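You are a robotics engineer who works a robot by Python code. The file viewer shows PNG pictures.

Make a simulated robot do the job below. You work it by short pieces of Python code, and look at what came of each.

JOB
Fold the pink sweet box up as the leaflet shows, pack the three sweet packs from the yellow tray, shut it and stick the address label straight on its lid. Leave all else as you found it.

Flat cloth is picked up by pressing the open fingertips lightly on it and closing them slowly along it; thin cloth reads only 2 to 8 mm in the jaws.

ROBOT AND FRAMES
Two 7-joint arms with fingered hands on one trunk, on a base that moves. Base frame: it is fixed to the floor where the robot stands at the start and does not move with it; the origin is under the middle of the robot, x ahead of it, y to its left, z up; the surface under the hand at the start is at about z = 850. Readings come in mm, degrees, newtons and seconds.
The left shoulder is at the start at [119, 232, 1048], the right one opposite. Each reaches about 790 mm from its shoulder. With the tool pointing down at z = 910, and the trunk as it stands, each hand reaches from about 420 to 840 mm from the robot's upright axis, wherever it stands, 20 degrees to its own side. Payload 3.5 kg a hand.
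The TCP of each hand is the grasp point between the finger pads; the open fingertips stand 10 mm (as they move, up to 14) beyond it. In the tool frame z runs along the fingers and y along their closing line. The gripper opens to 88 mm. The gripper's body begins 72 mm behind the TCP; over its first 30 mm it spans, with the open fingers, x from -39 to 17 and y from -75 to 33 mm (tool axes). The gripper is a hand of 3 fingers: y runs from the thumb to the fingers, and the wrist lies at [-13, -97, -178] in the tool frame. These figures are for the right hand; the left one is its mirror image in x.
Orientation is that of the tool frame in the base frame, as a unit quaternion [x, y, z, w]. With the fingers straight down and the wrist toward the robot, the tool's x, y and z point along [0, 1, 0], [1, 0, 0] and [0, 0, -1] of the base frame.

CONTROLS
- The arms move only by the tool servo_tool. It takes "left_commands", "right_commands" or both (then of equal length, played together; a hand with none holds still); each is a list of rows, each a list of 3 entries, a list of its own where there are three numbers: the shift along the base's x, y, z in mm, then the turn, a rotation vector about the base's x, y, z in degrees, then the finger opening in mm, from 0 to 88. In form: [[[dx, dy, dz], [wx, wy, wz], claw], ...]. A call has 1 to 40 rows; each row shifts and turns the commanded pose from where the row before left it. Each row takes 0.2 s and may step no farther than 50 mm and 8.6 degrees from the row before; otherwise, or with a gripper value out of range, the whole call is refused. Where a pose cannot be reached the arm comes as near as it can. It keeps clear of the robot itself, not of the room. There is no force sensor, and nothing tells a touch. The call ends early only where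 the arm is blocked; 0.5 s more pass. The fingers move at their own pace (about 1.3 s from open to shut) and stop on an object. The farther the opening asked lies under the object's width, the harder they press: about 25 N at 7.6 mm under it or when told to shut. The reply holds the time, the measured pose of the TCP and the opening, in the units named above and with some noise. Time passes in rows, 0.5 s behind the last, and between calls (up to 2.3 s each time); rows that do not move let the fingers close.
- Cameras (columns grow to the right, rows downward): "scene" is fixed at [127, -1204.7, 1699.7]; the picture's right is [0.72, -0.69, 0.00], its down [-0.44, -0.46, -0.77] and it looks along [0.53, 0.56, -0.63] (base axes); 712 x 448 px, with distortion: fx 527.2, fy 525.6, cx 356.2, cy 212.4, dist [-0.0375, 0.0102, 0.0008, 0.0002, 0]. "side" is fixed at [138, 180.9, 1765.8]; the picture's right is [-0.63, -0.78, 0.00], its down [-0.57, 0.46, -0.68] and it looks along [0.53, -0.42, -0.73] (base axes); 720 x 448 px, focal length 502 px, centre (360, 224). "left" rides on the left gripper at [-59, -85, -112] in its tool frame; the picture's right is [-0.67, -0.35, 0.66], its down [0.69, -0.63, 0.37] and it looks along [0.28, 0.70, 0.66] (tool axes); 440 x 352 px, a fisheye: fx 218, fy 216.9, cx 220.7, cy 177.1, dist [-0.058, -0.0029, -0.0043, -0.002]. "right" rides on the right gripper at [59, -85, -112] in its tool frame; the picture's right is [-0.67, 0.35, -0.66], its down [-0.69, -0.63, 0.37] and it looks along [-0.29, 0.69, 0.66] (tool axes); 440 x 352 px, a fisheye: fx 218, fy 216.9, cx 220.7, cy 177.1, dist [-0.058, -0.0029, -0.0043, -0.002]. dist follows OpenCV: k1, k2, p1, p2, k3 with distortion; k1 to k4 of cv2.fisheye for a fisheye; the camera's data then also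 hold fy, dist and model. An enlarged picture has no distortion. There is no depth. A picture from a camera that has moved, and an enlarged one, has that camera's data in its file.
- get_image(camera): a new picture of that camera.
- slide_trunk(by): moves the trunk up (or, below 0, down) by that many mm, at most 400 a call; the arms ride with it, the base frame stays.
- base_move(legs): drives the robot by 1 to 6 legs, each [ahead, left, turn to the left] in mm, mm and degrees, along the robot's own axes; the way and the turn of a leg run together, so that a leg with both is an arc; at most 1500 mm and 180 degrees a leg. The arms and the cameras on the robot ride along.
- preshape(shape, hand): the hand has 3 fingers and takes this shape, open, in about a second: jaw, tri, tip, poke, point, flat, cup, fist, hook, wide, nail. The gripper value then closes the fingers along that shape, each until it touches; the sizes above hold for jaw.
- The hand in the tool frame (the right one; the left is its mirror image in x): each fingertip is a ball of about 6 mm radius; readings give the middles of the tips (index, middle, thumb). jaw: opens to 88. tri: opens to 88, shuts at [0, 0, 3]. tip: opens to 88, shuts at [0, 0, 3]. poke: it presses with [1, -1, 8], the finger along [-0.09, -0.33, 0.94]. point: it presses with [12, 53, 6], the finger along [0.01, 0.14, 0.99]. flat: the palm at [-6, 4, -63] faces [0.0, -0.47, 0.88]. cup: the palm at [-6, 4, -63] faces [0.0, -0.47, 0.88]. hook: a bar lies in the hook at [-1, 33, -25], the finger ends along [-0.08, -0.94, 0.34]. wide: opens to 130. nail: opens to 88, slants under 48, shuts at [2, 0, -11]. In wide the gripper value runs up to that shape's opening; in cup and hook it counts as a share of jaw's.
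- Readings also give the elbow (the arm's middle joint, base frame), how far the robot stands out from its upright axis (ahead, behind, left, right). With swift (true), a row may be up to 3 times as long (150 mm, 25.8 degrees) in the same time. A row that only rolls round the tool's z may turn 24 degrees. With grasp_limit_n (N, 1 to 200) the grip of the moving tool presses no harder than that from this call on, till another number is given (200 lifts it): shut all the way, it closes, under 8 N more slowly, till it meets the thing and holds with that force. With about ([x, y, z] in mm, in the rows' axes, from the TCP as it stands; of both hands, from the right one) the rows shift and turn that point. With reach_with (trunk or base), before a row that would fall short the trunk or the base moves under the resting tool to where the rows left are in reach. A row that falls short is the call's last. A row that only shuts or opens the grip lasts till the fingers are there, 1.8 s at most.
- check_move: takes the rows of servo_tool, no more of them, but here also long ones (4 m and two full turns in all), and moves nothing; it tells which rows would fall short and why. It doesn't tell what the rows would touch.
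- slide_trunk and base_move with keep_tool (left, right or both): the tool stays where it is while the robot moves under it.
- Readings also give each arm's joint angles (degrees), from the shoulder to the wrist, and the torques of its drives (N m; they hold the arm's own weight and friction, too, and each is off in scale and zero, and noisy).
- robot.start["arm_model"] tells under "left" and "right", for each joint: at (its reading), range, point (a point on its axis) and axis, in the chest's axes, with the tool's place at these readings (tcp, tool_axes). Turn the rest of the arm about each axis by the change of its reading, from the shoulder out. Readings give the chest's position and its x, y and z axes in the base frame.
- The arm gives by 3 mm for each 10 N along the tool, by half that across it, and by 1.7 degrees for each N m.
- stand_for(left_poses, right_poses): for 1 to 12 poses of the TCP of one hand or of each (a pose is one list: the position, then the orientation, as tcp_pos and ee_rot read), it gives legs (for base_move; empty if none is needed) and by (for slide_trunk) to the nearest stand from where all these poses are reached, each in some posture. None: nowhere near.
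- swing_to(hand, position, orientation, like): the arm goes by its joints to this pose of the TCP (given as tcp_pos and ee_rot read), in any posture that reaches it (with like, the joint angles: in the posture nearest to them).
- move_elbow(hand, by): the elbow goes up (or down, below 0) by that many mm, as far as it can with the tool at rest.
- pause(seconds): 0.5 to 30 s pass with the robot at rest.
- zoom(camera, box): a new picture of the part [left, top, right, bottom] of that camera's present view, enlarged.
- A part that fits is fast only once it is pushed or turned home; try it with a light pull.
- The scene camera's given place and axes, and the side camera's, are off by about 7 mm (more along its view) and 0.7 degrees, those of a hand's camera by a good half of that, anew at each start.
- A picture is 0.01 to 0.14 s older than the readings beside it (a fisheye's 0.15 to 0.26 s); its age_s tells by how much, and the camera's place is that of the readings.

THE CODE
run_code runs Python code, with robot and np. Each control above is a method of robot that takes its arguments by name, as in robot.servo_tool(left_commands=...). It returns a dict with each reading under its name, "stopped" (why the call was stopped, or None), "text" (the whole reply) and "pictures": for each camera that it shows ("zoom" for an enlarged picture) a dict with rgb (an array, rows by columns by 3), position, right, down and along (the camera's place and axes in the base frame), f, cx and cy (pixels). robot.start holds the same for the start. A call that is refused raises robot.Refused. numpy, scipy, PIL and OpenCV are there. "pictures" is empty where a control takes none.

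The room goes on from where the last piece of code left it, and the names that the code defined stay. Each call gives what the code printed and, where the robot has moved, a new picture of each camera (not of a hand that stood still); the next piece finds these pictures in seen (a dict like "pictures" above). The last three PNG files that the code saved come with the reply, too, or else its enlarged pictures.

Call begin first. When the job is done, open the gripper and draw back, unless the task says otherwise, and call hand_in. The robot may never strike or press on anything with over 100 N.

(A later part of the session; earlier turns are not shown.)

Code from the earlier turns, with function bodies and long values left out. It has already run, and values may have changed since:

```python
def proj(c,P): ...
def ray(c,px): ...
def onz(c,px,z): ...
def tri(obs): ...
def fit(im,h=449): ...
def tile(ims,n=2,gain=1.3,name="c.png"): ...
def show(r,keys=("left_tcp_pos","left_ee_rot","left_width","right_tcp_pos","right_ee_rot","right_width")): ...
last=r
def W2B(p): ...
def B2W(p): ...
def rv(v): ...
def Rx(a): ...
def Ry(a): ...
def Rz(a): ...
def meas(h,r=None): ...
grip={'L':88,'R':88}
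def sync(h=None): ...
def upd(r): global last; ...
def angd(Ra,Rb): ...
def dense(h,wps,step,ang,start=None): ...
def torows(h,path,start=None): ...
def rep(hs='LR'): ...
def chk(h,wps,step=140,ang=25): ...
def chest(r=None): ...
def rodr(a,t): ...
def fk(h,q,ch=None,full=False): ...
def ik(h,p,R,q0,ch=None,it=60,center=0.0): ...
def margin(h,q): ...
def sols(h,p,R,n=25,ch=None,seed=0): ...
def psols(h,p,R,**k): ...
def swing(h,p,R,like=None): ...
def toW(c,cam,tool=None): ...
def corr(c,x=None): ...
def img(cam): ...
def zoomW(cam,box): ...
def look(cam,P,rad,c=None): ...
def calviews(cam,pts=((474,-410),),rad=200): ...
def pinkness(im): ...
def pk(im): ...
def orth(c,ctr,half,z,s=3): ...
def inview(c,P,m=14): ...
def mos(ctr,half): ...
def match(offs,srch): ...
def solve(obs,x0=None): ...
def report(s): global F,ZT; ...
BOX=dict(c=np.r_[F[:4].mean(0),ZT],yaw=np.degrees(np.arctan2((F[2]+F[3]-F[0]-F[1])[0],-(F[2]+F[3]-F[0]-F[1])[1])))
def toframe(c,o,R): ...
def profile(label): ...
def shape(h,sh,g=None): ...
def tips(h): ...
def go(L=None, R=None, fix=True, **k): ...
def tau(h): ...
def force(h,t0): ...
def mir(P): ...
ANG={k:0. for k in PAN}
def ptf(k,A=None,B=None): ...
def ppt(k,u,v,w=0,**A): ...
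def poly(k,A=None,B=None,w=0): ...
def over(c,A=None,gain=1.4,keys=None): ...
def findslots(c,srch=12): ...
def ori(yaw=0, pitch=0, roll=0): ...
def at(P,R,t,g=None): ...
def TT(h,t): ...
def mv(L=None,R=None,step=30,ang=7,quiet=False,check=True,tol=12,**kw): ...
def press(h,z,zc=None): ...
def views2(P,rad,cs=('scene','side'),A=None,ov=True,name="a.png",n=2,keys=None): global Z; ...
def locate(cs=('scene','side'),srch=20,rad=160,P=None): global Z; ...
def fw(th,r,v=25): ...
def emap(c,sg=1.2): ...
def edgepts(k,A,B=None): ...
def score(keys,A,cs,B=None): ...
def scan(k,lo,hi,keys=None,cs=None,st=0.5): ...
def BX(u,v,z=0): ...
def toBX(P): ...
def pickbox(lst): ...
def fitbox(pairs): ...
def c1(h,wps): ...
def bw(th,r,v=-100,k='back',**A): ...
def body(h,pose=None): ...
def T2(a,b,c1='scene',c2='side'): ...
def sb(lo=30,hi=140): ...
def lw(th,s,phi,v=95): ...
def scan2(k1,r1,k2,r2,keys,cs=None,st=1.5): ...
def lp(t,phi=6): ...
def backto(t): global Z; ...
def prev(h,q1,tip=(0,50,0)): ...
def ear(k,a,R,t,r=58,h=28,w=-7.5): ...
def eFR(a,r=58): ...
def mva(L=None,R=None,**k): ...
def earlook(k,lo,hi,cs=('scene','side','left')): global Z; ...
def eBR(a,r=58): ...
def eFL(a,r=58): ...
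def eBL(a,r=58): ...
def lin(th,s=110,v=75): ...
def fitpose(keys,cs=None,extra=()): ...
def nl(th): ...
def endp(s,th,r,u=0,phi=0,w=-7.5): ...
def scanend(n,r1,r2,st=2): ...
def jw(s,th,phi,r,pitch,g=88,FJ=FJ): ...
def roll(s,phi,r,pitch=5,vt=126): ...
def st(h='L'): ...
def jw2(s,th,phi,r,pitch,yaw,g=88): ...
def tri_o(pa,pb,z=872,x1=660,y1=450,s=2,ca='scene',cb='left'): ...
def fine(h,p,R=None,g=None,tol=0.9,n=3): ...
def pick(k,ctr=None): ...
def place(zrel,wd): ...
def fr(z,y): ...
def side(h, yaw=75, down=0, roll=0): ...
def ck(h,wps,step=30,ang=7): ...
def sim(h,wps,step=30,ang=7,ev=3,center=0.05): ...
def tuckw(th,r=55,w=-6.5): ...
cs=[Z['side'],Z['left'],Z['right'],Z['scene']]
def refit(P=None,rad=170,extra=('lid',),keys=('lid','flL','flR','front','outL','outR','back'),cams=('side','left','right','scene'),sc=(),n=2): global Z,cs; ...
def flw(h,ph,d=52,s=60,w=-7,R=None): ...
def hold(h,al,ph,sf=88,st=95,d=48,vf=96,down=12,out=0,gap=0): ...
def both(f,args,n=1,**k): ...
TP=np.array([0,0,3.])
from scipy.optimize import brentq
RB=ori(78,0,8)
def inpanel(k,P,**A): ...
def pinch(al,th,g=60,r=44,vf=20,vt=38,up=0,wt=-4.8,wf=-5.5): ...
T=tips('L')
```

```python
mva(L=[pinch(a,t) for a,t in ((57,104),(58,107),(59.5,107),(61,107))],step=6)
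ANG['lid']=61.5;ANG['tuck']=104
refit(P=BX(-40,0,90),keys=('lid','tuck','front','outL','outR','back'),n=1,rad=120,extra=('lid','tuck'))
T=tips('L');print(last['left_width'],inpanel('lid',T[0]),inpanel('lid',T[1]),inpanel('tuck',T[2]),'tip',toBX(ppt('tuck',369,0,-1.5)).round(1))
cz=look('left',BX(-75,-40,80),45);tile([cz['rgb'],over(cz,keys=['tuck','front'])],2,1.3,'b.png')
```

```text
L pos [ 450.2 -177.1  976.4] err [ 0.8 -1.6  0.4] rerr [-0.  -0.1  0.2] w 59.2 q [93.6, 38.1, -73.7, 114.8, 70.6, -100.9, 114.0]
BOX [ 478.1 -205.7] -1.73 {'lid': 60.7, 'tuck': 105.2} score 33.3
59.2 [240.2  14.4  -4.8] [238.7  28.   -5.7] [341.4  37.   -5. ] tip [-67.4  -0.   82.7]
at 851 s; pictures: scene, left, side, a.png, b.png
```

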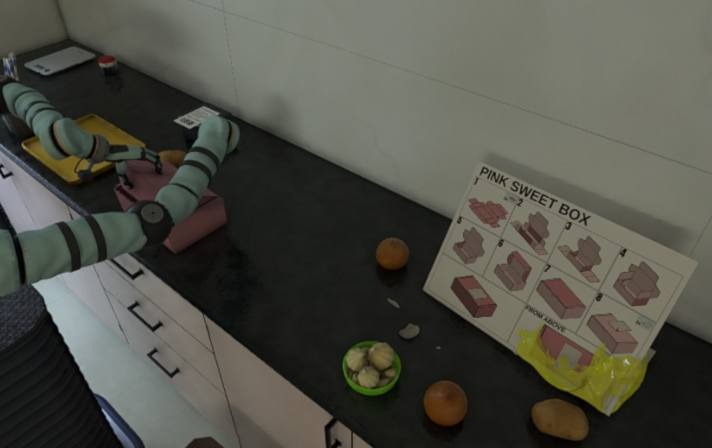

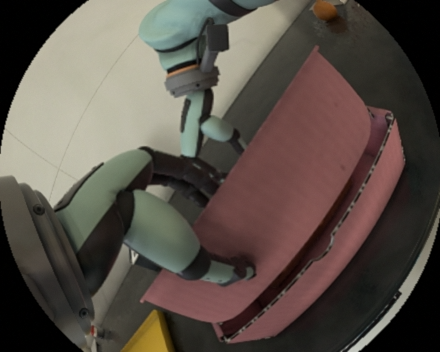

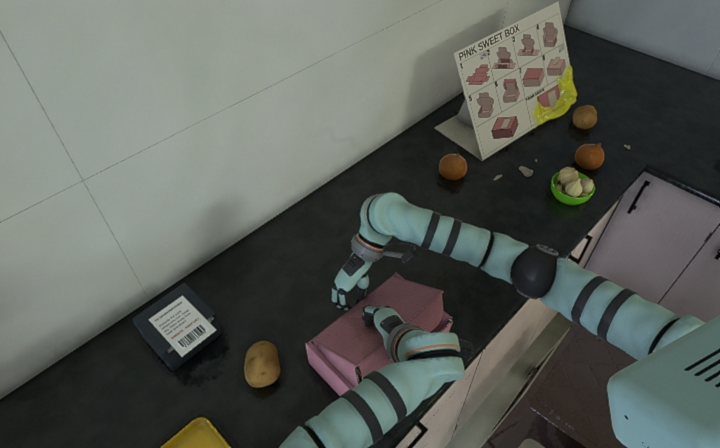

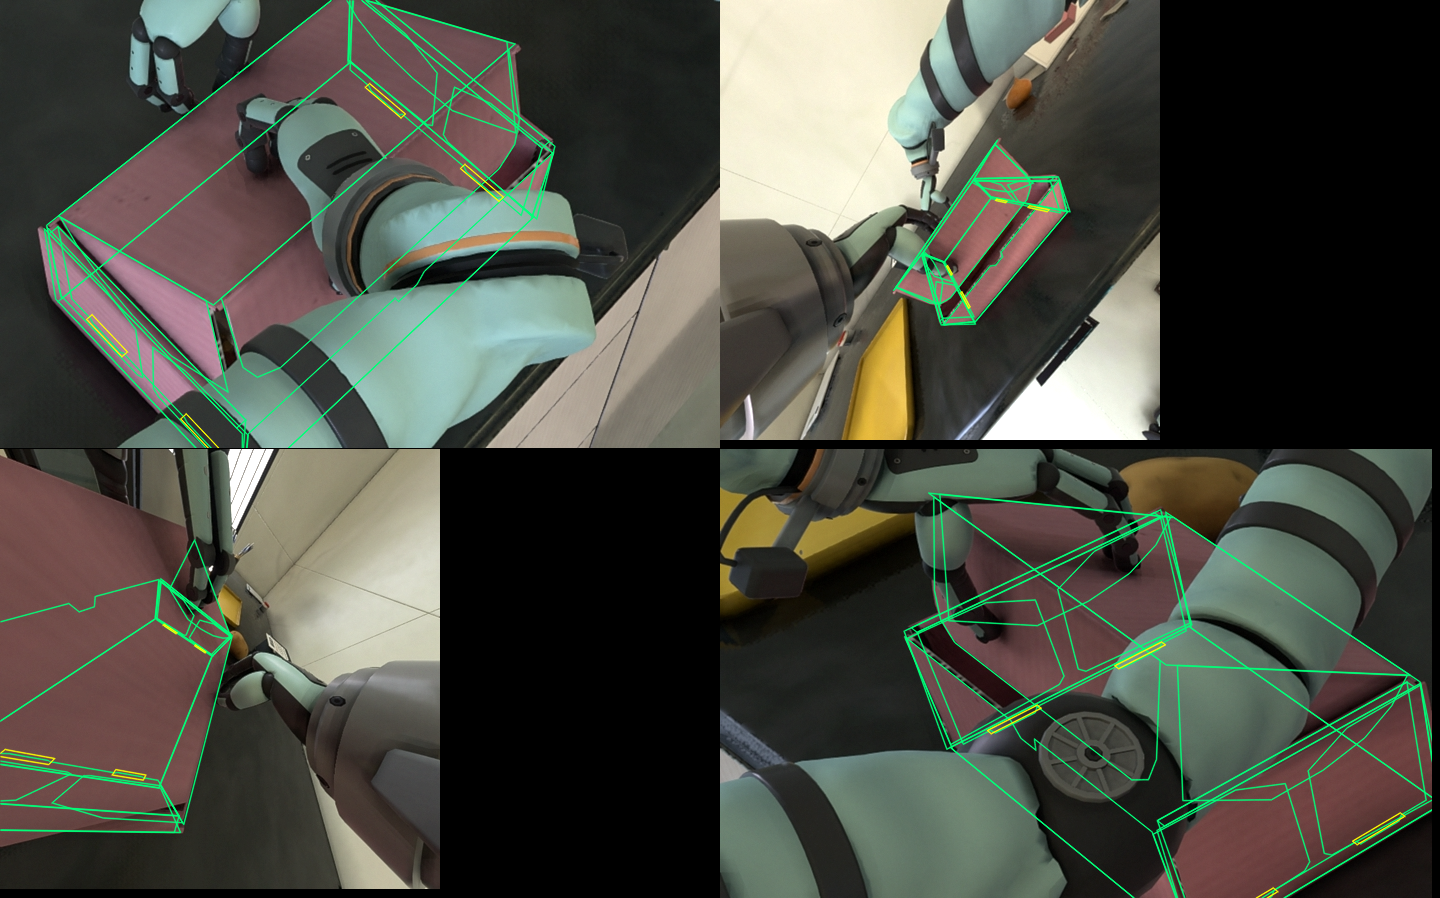

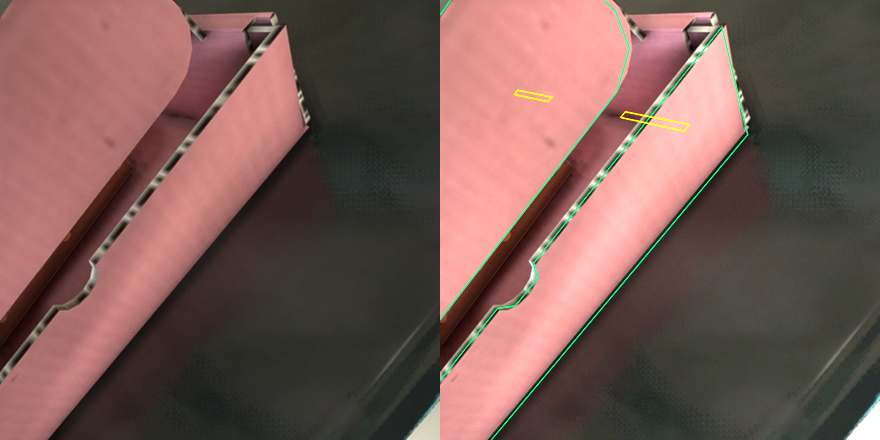

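```python
mva(L=[pinch(a,t,r=r) for a,t,r in ((62.5,106,44),(64.5,106,44),(66.5,105,43),(68.5,104,41),(70,103,39),(71.5,101,37))],step=6)
ANG['lid']=71;ANG['tuck']=100
refit(P=BX(-40,0,90),keys=('lid','tuck','front','outL','outR','back'),n=1,rad=120,extra=('lid',))
T=tips('L');print(last['left_width'],inpanel('lid',T[0]),inpanel('lid',T[1]),inpanel('tuck',T[2]),toBX(T[2]).round(1),'tip',toBX(ppt('tuck',369,0,-1.5)).round(1))
cz=look('left',BX(-75,-20,80),70);tile([cz['rgb'],over(cz,keys=['tuck','front'])],2,1.3,'b.png')
```

```text
L pos [ 444.9 -174.9  960.3] err [1.7 0.8 0. ] rerr [-0.1 -0.7  0. ] w 62.3 q [91.0, 37.6, -75.9, 118.0, 63.5, -102.9, 117.6]
BOX [ 478.  -204.4] -1.97 {'lid': 67.6} score 35.0
62.3 [237.9  14.2  -0.9] [235.   29.   -2.5] [342.8  37.2  -3.5] [-68.8  37.2  92.4] tip [-73.5  -0.   66.6]
at 852 s; pictures: scene, left, side, a.png, b.png
```

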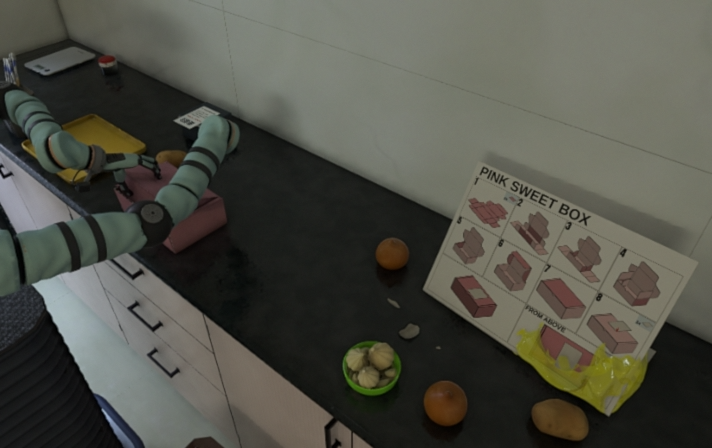

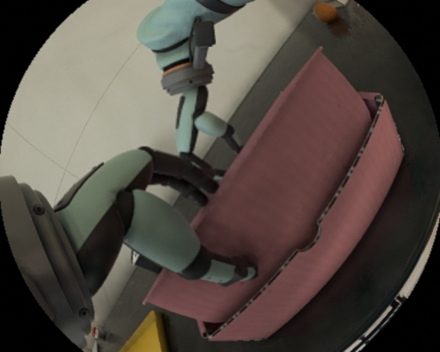

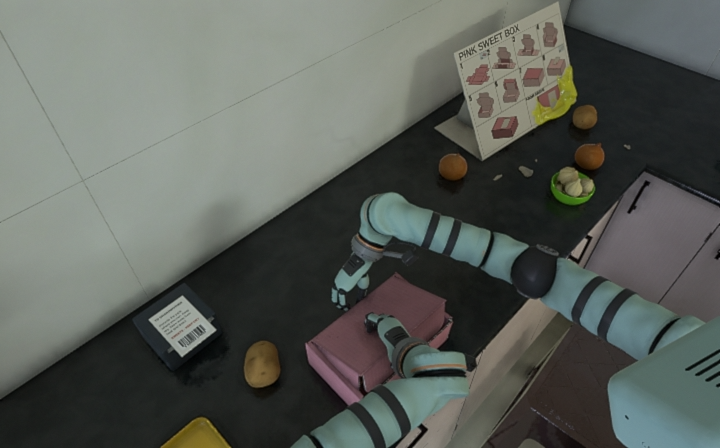

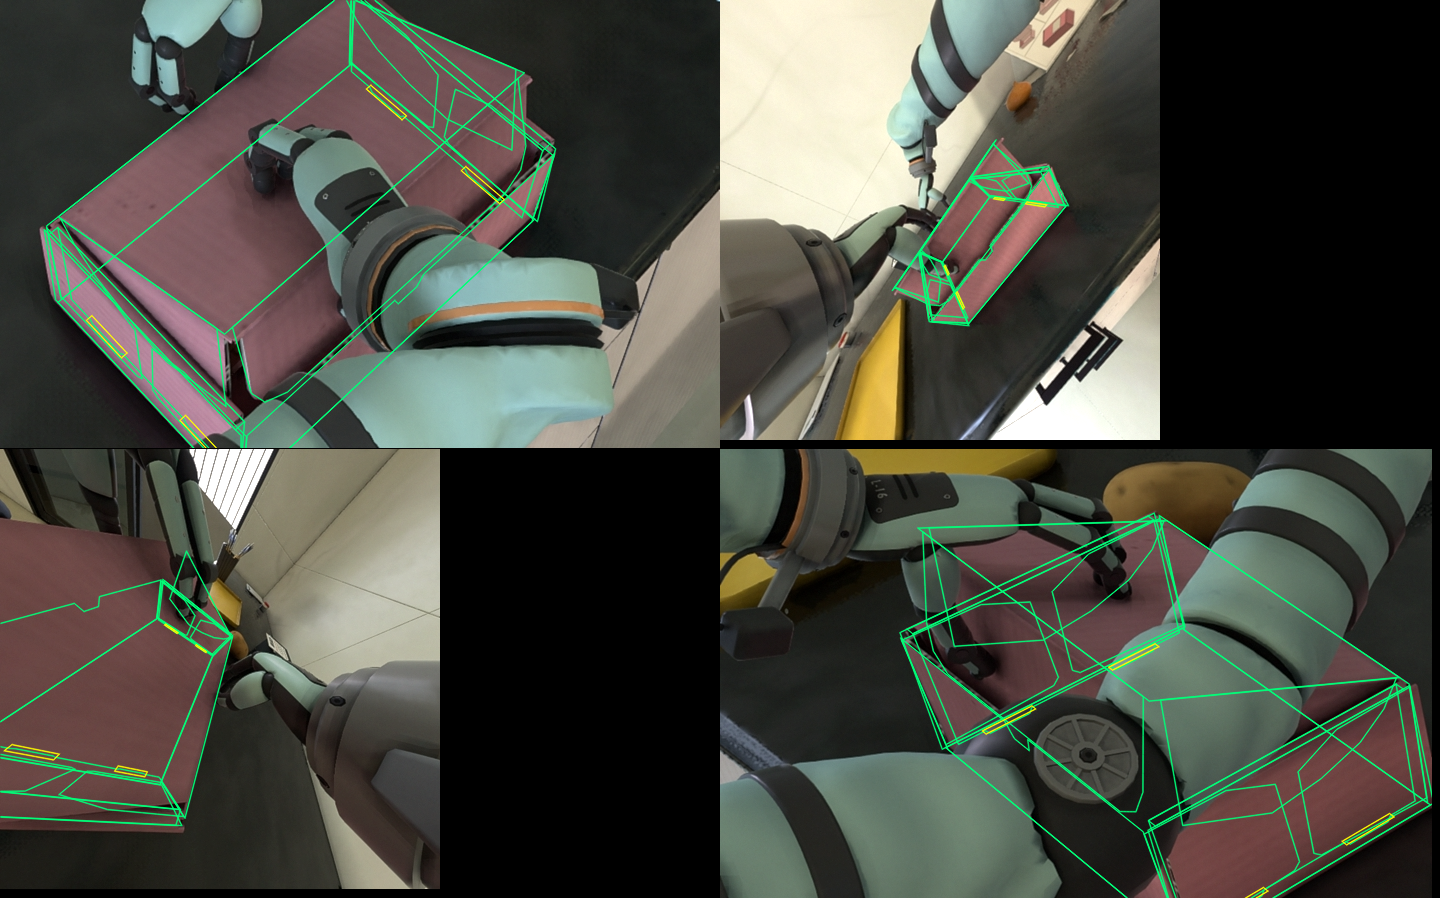

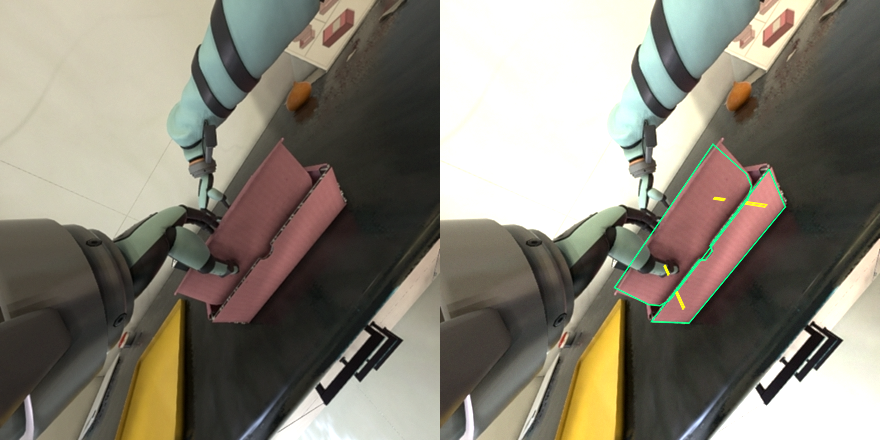

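```python
RP=ori(75,0,-8)
def lidw(al,w=-7,s=120,v=-38,R=None): return at(ppt('lid',152+s,v,w,lid=al),RP if R is None else R,TP)
wr=[(BX(102,-20,70),RB),(BX(100,-40,140),RB),(BX(10,-55,175),RP),lidw(68,-25)]
ck('R',wr+[lidw(a) for a in (70,80,92)])
go(R=wr,step=20)
mva(R=[lidw(68,-8),lidw(70)],step=5)
print([inpanel('lid',t) for t in tips('R')])
p,R=meas('L');mva(L=[(p-R[:,2]*3+[-4,0,2],R,76,3),(p-R[:,2]*20+[-8,0,10],R),(p+[-30,60,60],R)],step=10)
ANG['lid']=70
refit(P=BX(-20,0,90),keys=('lid','tuck','front','outL','outR','back'),n=1,rad=130,extra=('lid',))
tile([c['rgb'] for c in cs],2,1.4,'a.png')
```

```text
R 13 every row is in reach
R pos [ 454.2 -241.5 1006.9] err [-0.5  0.   0.1] rerr [ 0.2  0.  -0.1] w 6.8 q [69.9, 48.5, -35.0, 105.4, 110.1, -94.3, 13.5]
R pos [ 445.8 -241.2  987. ] err [0.5 0.  0.3] rerr [-0.1 -0.1  0.2] w 6.8 q [66.8, 48.5, -35.3, 108.0, 107.3, -92.7, 13.2]
[array([274.1, -27.9,  -0.6]), array([261.8, -30.3,  -7.7]), array([273.9, -47.9,  -1.8])]
L pos [ 414.5 -117.4 1016.2] err [ 0.2 -0.9 -4.1] rerr [-0.1  0.2 -0.2] w 74.3 q [94.1, 51.2, -69.7, 131.5, 75.2, -106.3, 117.9]
BOX [ 478.3 -204.8] -1.91 {'lid': 69.9} score 47.2
at 862 s; pictures: scene, right, left, side, a.png
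```

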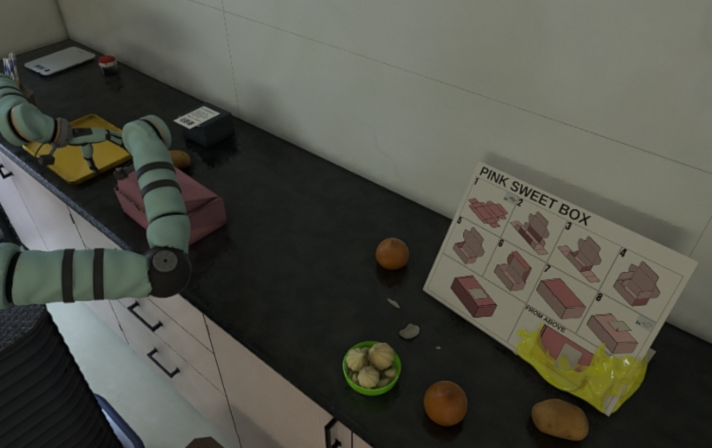

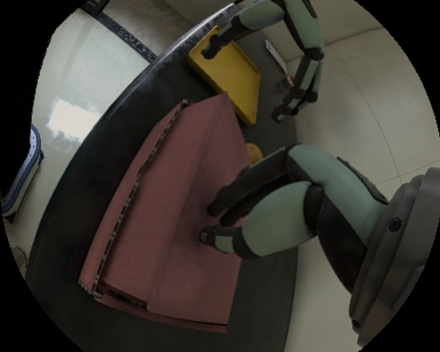

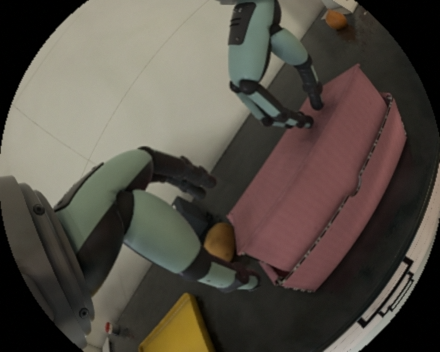

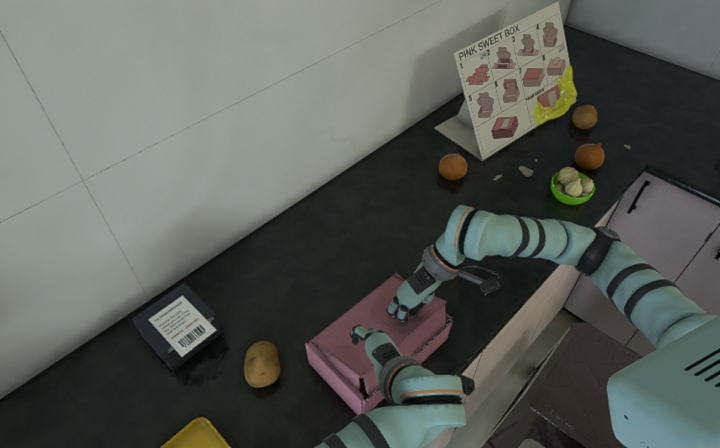

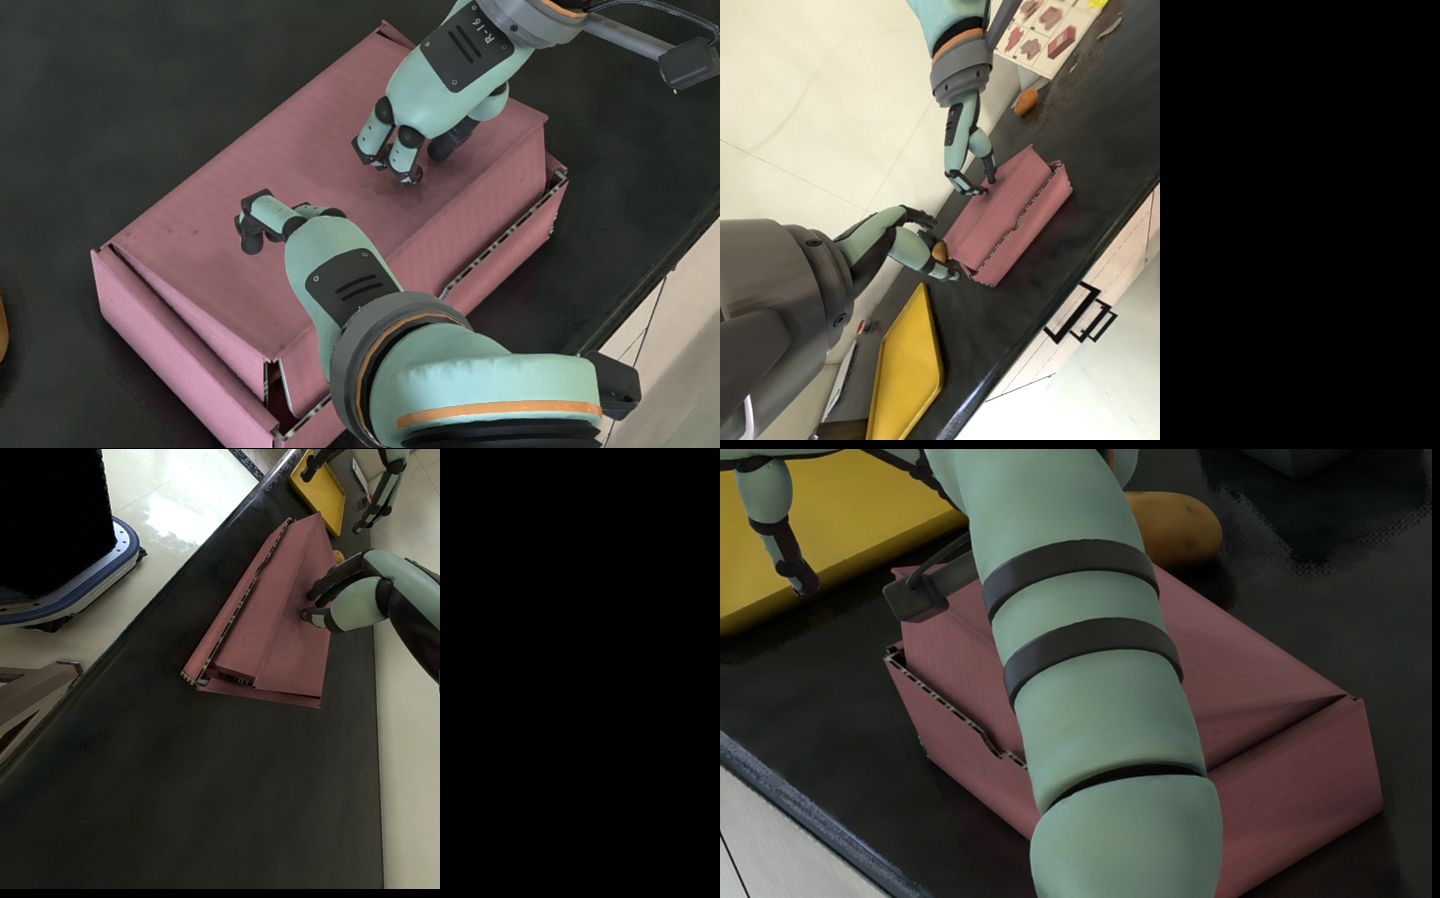

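```python
mva(L=[((420,-40,1040),ori(-30,15))],step=25,quiet=True)
RP=ori(70,0,0)
t0R=tau('R')
mva(R=[lidw(a,v=-33) for a in np.arange(72,84.1,2)],step=6)
print(force('R',t0R).round(1))
ANG['lid']=82;ANG['tuck']=90
refit(P=BX(-20,0,80),keys=('lid','front','outL','outR','back'),n=1,rad=130,extra=('lid',))
print([inpanel('lid',t) for t in tips('R')])
tile([c['rgb'] for c in cs],2,1.4,'a.png')
```

```text
R pos [ 437.4 -236.9  960.1] err [ 0.6 -0.5  1.1] rerr [-0.5 -0.   0.1] w 7.4 q [64.7, 48.1, -37.4, 106.7, 107.9, -90.5, 18.3]
[1.2 0.6 2.3]
BOX [ 478.2 -205.9] -1.83 {'lid': 82.8} score 47.8
[array([273.2, -21.4,  -5.6]), array([259.7, -25.7,  -6.7]), array([274.6, -42.8,  -6. ])]
at 865 s; pictures: scene, right, left, side, a.png
```

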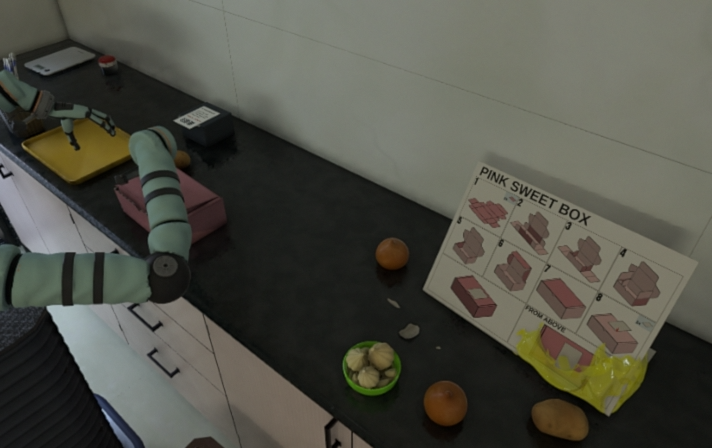

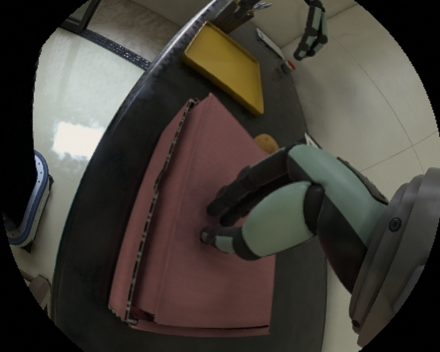

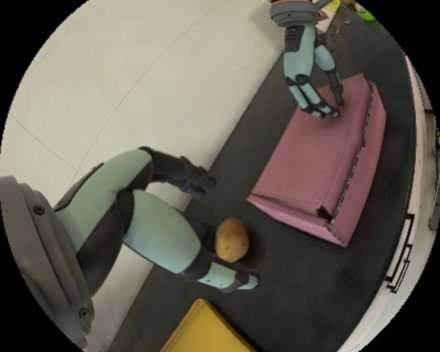

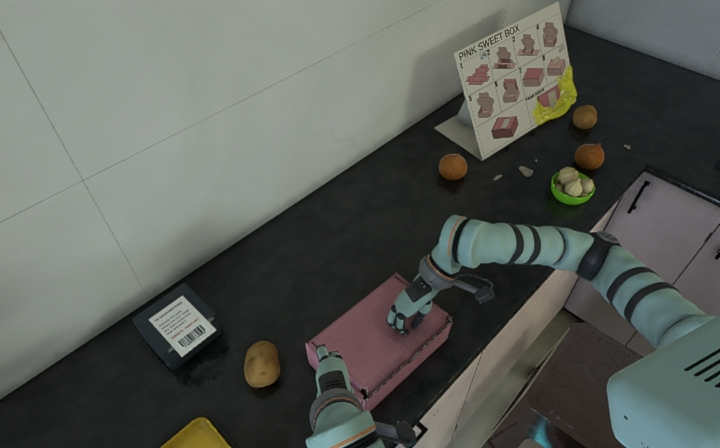

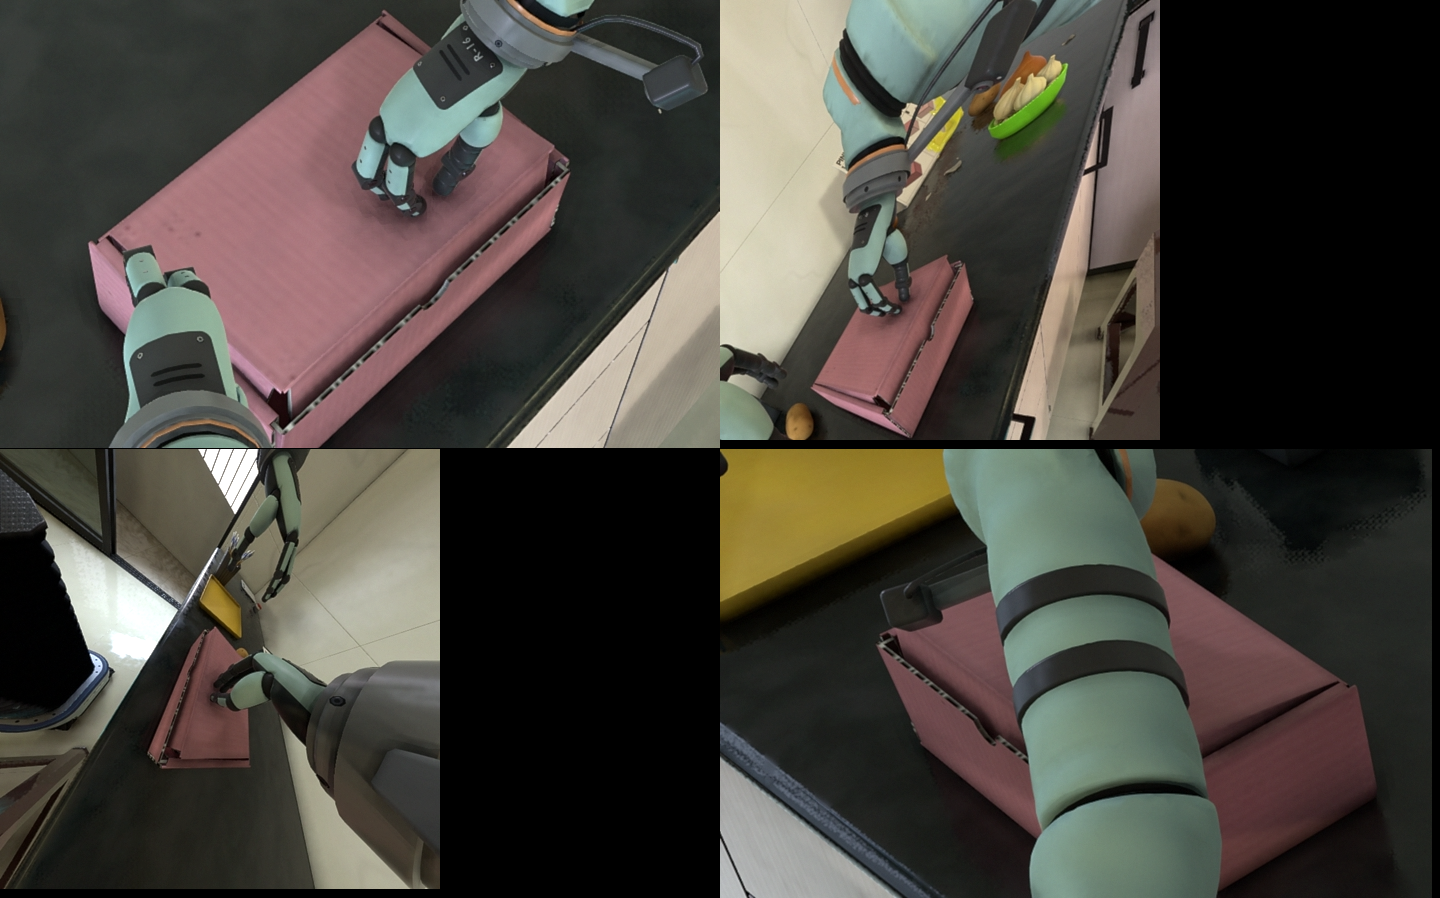

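```python
mva(R=[lidw(a,v=-33) for a in np.arange(85,94.1,1.5)],step=6)
print(force('R',t0R).round(1),[toBX(t).round(1) for t in tips('R')])
ANG['lid']=92
refit(P=BX(-20,0,80),keys=('lid','front','outL','outR','back'),n=1,rad=130,extra=('lid',))
tile([c['rgb'] for c in cs],2,1.4,'b.png')
upd(robot.pause(seconds=3))
p,R=meas('R');mva(R=[(p+[0,0,12],R),(p+[0,-10,50],R),(BX(-20,-260,170),R)],step=10)
upd(robot.pause(seconds=2))
refit(P=BX(-20,0,80),keys=('lid','front','outL','outR','back'),n=2,rad=130,extra=('lid',))
tile([c['rgb'] for c in cs],2,1.4,'a.png')
```

```text
R pos [ 433.1 -236.3  938.3] err [-1.2  1.3  0.2] rerr [0.2 0.1 0.1] w 8.4 q [61.2, 47.5, -37.3, 107.4, 104.9, -88.1, 16.3]
[0.5 0.2 2. ] [array([-45.9, -20.8,  80.7]), array([-32.4, -24.6,  80.9]), array([-48. , -43.1,  80.3])]
BOX [ 478.1 -206.2] -1.74 {'lid': 99.2} score 53.8
R pos [ 450.9 -469.7 1024.5] err [ 0.6 -4.3 -0.5] rerr [ 0.1 -0.  -0. ] w 9.9 q [54.3, 72.8, -19.5, 91.6, 139.8, -103.4, -8.9]
BOX [ 478.2 -202.5] -1.84 {'lid': 96.7} score 50.9
BOX [ 478.2 -202.4] -1.84 {'lid': 96.7} score 50.9
at 879 s; pictures: scene, right, side, b.png, a.png
```

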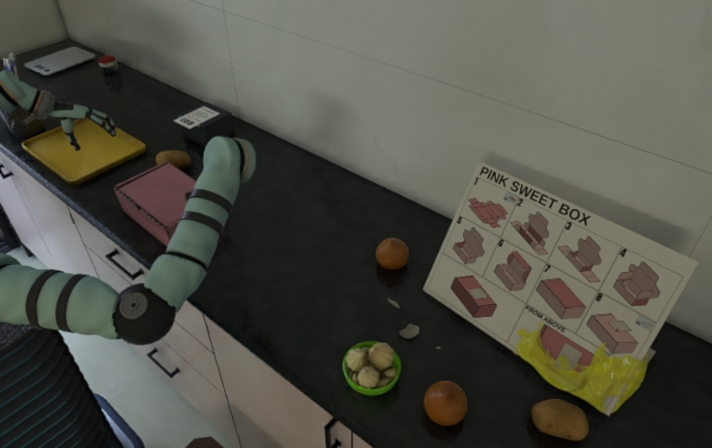

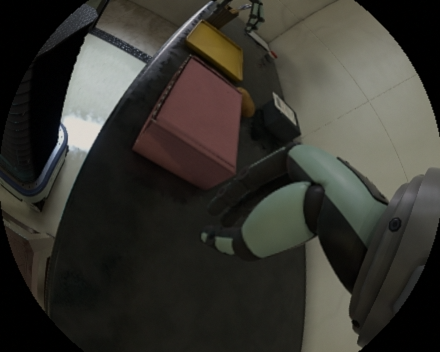

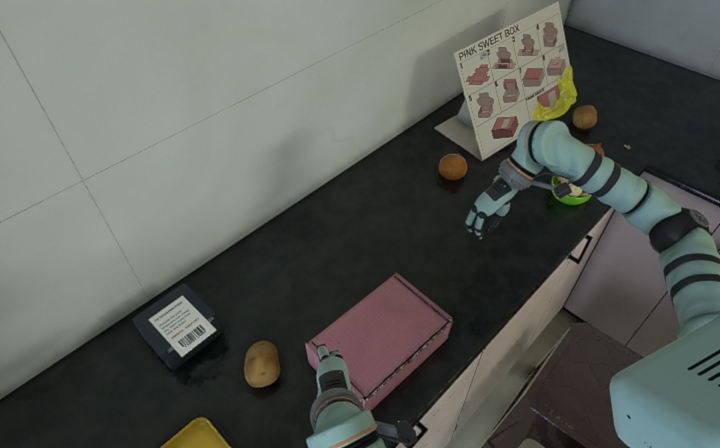

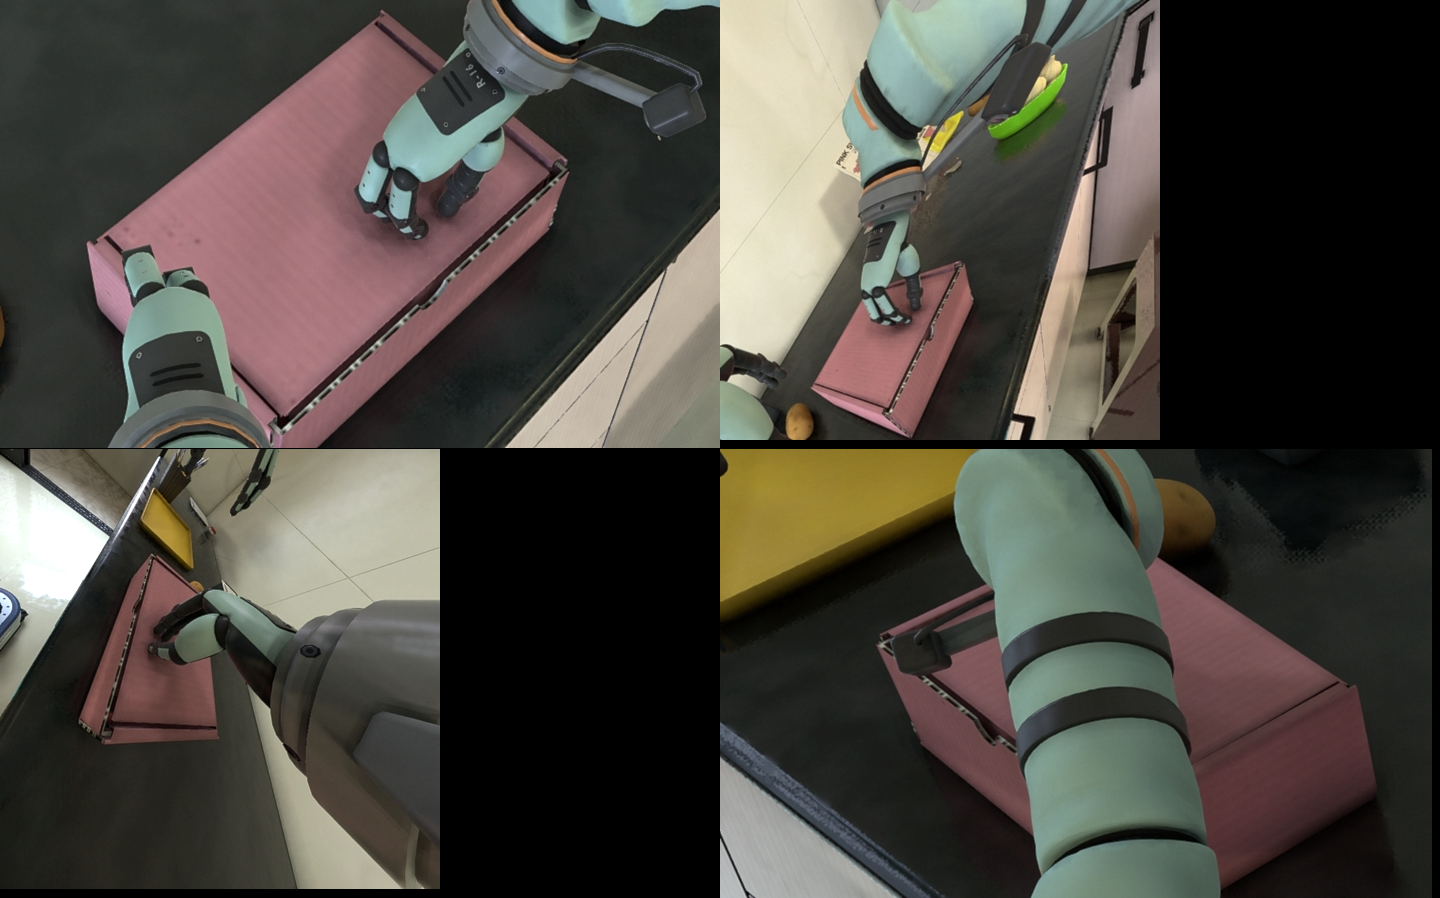

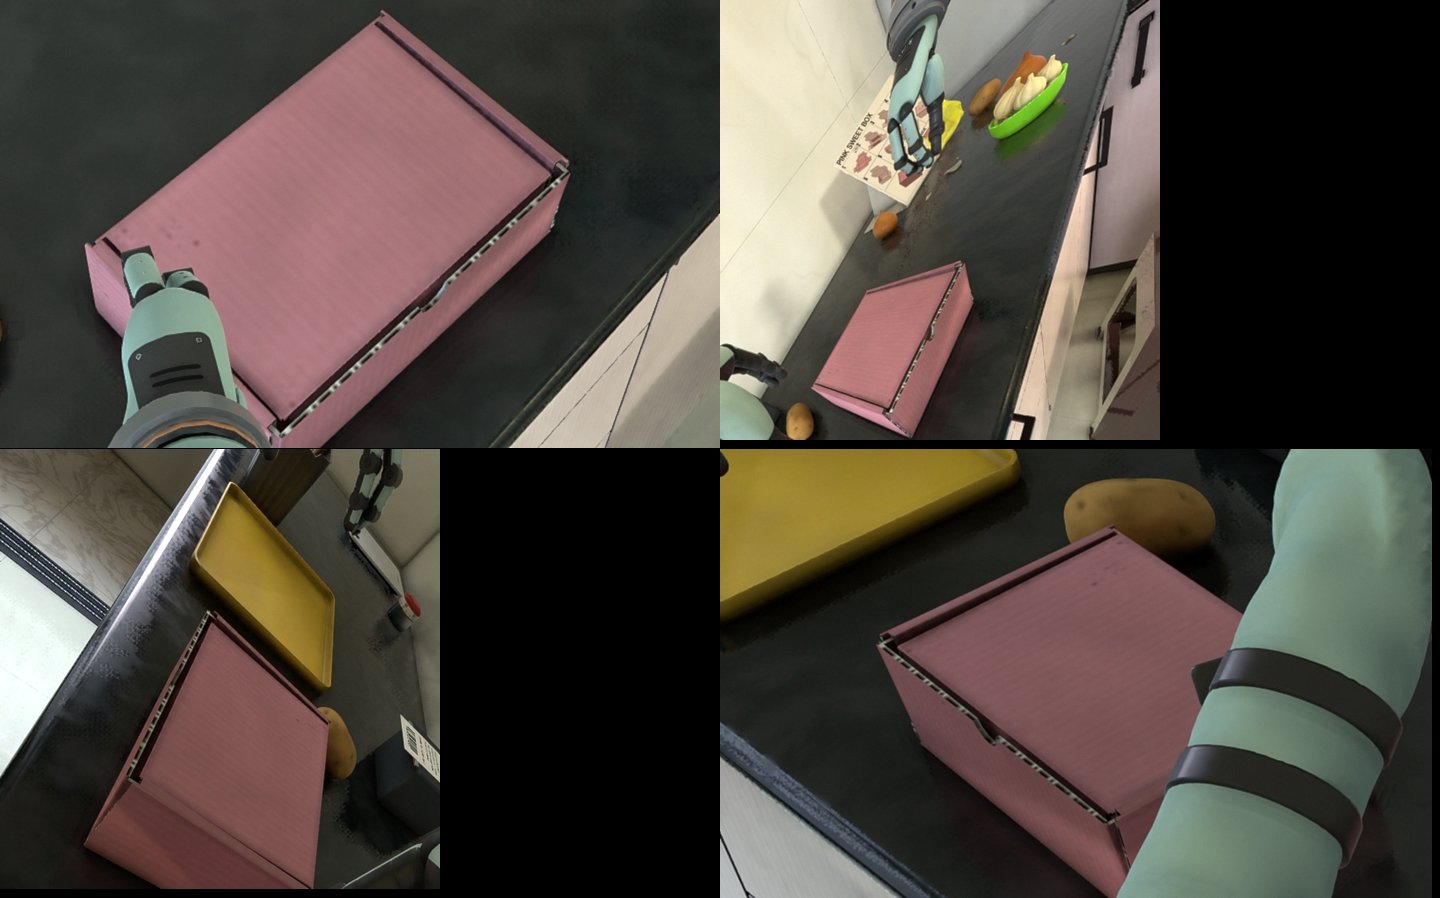

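```python
mva(L=[((430,120,1080),ori(-10,15))],R=[((400,-560,1000),ori(50,0),40)],step=30)
ANG['lid']=93
ZA=look('side',(765,35,930),90);ZB=look('scene',(765,35,930),90)
z1=zoomW('scene',[440,262,660,400]);z2=zoomW('side',[478,70,590,145])
tile([ZA['rgb'],ZB['rgb'],z1['rgb'],z2['rgb']],2,1.5,'a.png')
```

```text
L pos [ 430.7  122.3 1081. ] err [0.7 2.3 1. ] rerr [ 0.1  0.3 -0.2] w 74.3 q [76.3, 101.1, -51.7, 130.9, 86.8, -63.2, 71.7]
R pos [ 401.  -557.3  999.9] err [ 1.   2.7 -0.1] rerr [ 0.2  0.1 -0.3] w 38.8 q [21.3, 86.0, 2.3, 100.0, 134.1, -86.5, -9.0]
at 880 s; pictures: scene, right, left, side, a.png
```

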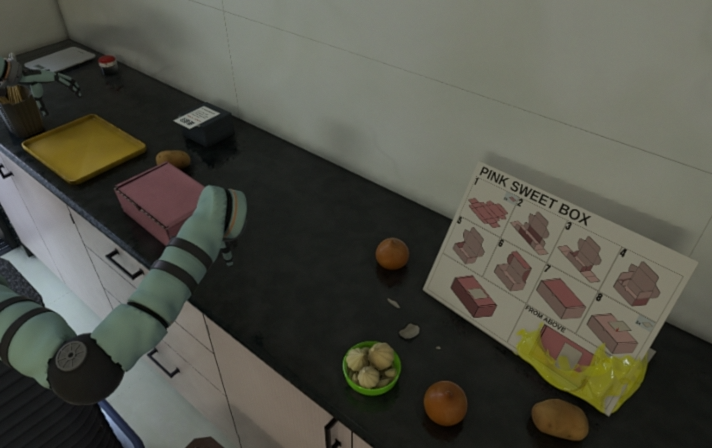

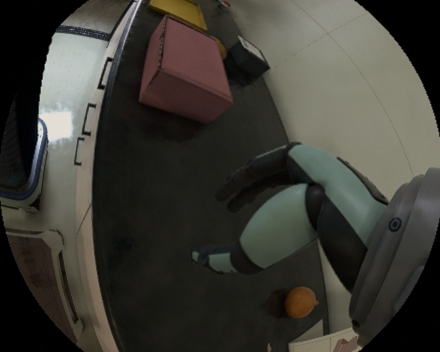

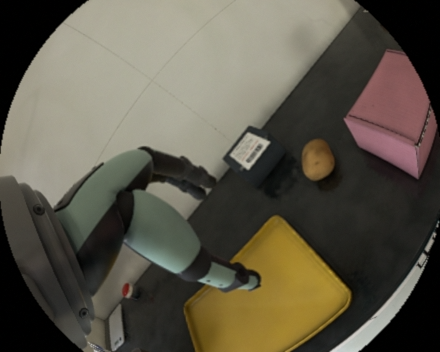

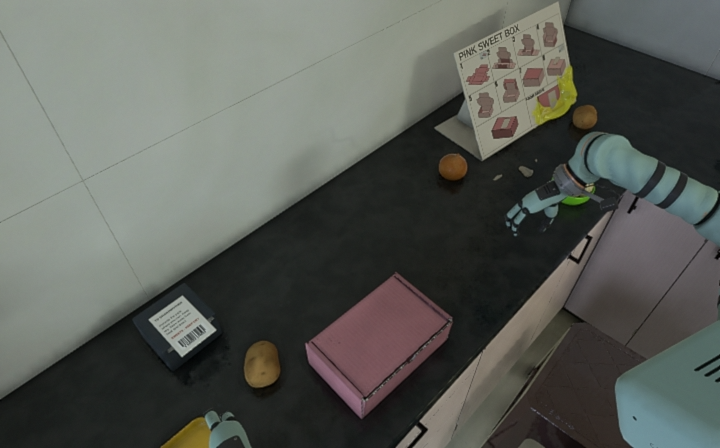

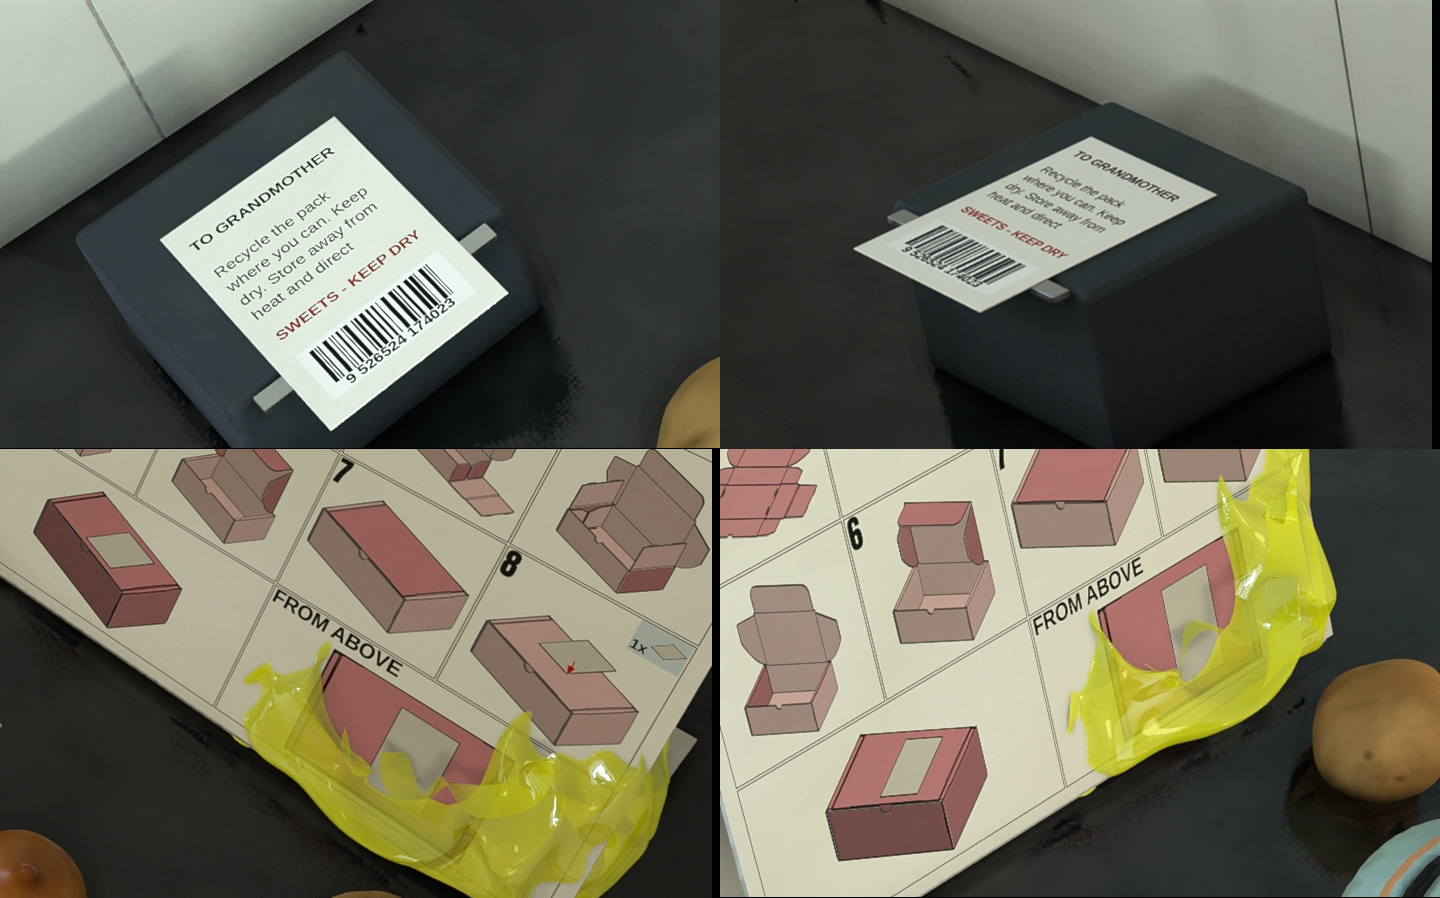

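```python
pa=[(160,240),(334,117),(508,293),(333,431),(253,399),(487,223),(496,237),(263,412)]
pb=[(373,137),(497,195),(262,312),(133,249)]
LC=[]
for a,b in zip(pa,pb):
    r=tri([(ZA,a),(ZB,b)]);print(r);LC.append(r[0] if isinstance(r,tuple) else r)
LC=np.array(LC);print(LC.mean(0),[np.linalg.norm(LC[i]-LC[(i+1)%4]).round(1) for i in range(4)])
print([onz(ZA,p,LC[:,2].mean()-1).round(1) for p in pa[4:]])
z3=zoomW('scene',[500,300,660,420]);z4=zoomW('side',[515,70,585,130]);z5=zoomW('scene',[435,265,515,330]);z6=zoomW('side',[482,105,530,145])
tile([z3['rgb'],z4['rgb'],z5['rgb'],z6['rgb']],2,1.5,'a.png');print([z['rgb'].shape for z in (z3,z4,z5,z6)])
```

```text
(array([814.83023875,  91.03619311, 927.68927028]), [np.float64(0.2946126432633426), np.float64(0.2946126432632864)])
(array([816.60957024,  15.39938974, 928.02872223]), [np.float64(0.05173654803842397), np.float64(0.051736548038489025)])
(array([703.66811616,  11.49857369, 927.43901196]), [np.float64(0.25624865345999415), np.float64(0.2562486534600075)])
(array([700.01498864,  87.00516688, 928.10876636]), [np.float64(0.1661766677677237), np.float64(0.1661766677679282)])
[758.78072845  51.23483086 927.81644271] [np.float64(75.7), np.float64(113.0), np.float64(75.6), np.float64(114.9)]
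[array([731.9, 100.5, 926.8]), array([734.7,   0. , 926.8]), array([727.1,   1.1, 926.8]), array([724.8, 100.6, 926.8])]
[(449, 712, 3), (448, 720, 3), (449, 712, 3), (448, 720, 3)]
at 880 s; pictures: a.png
```

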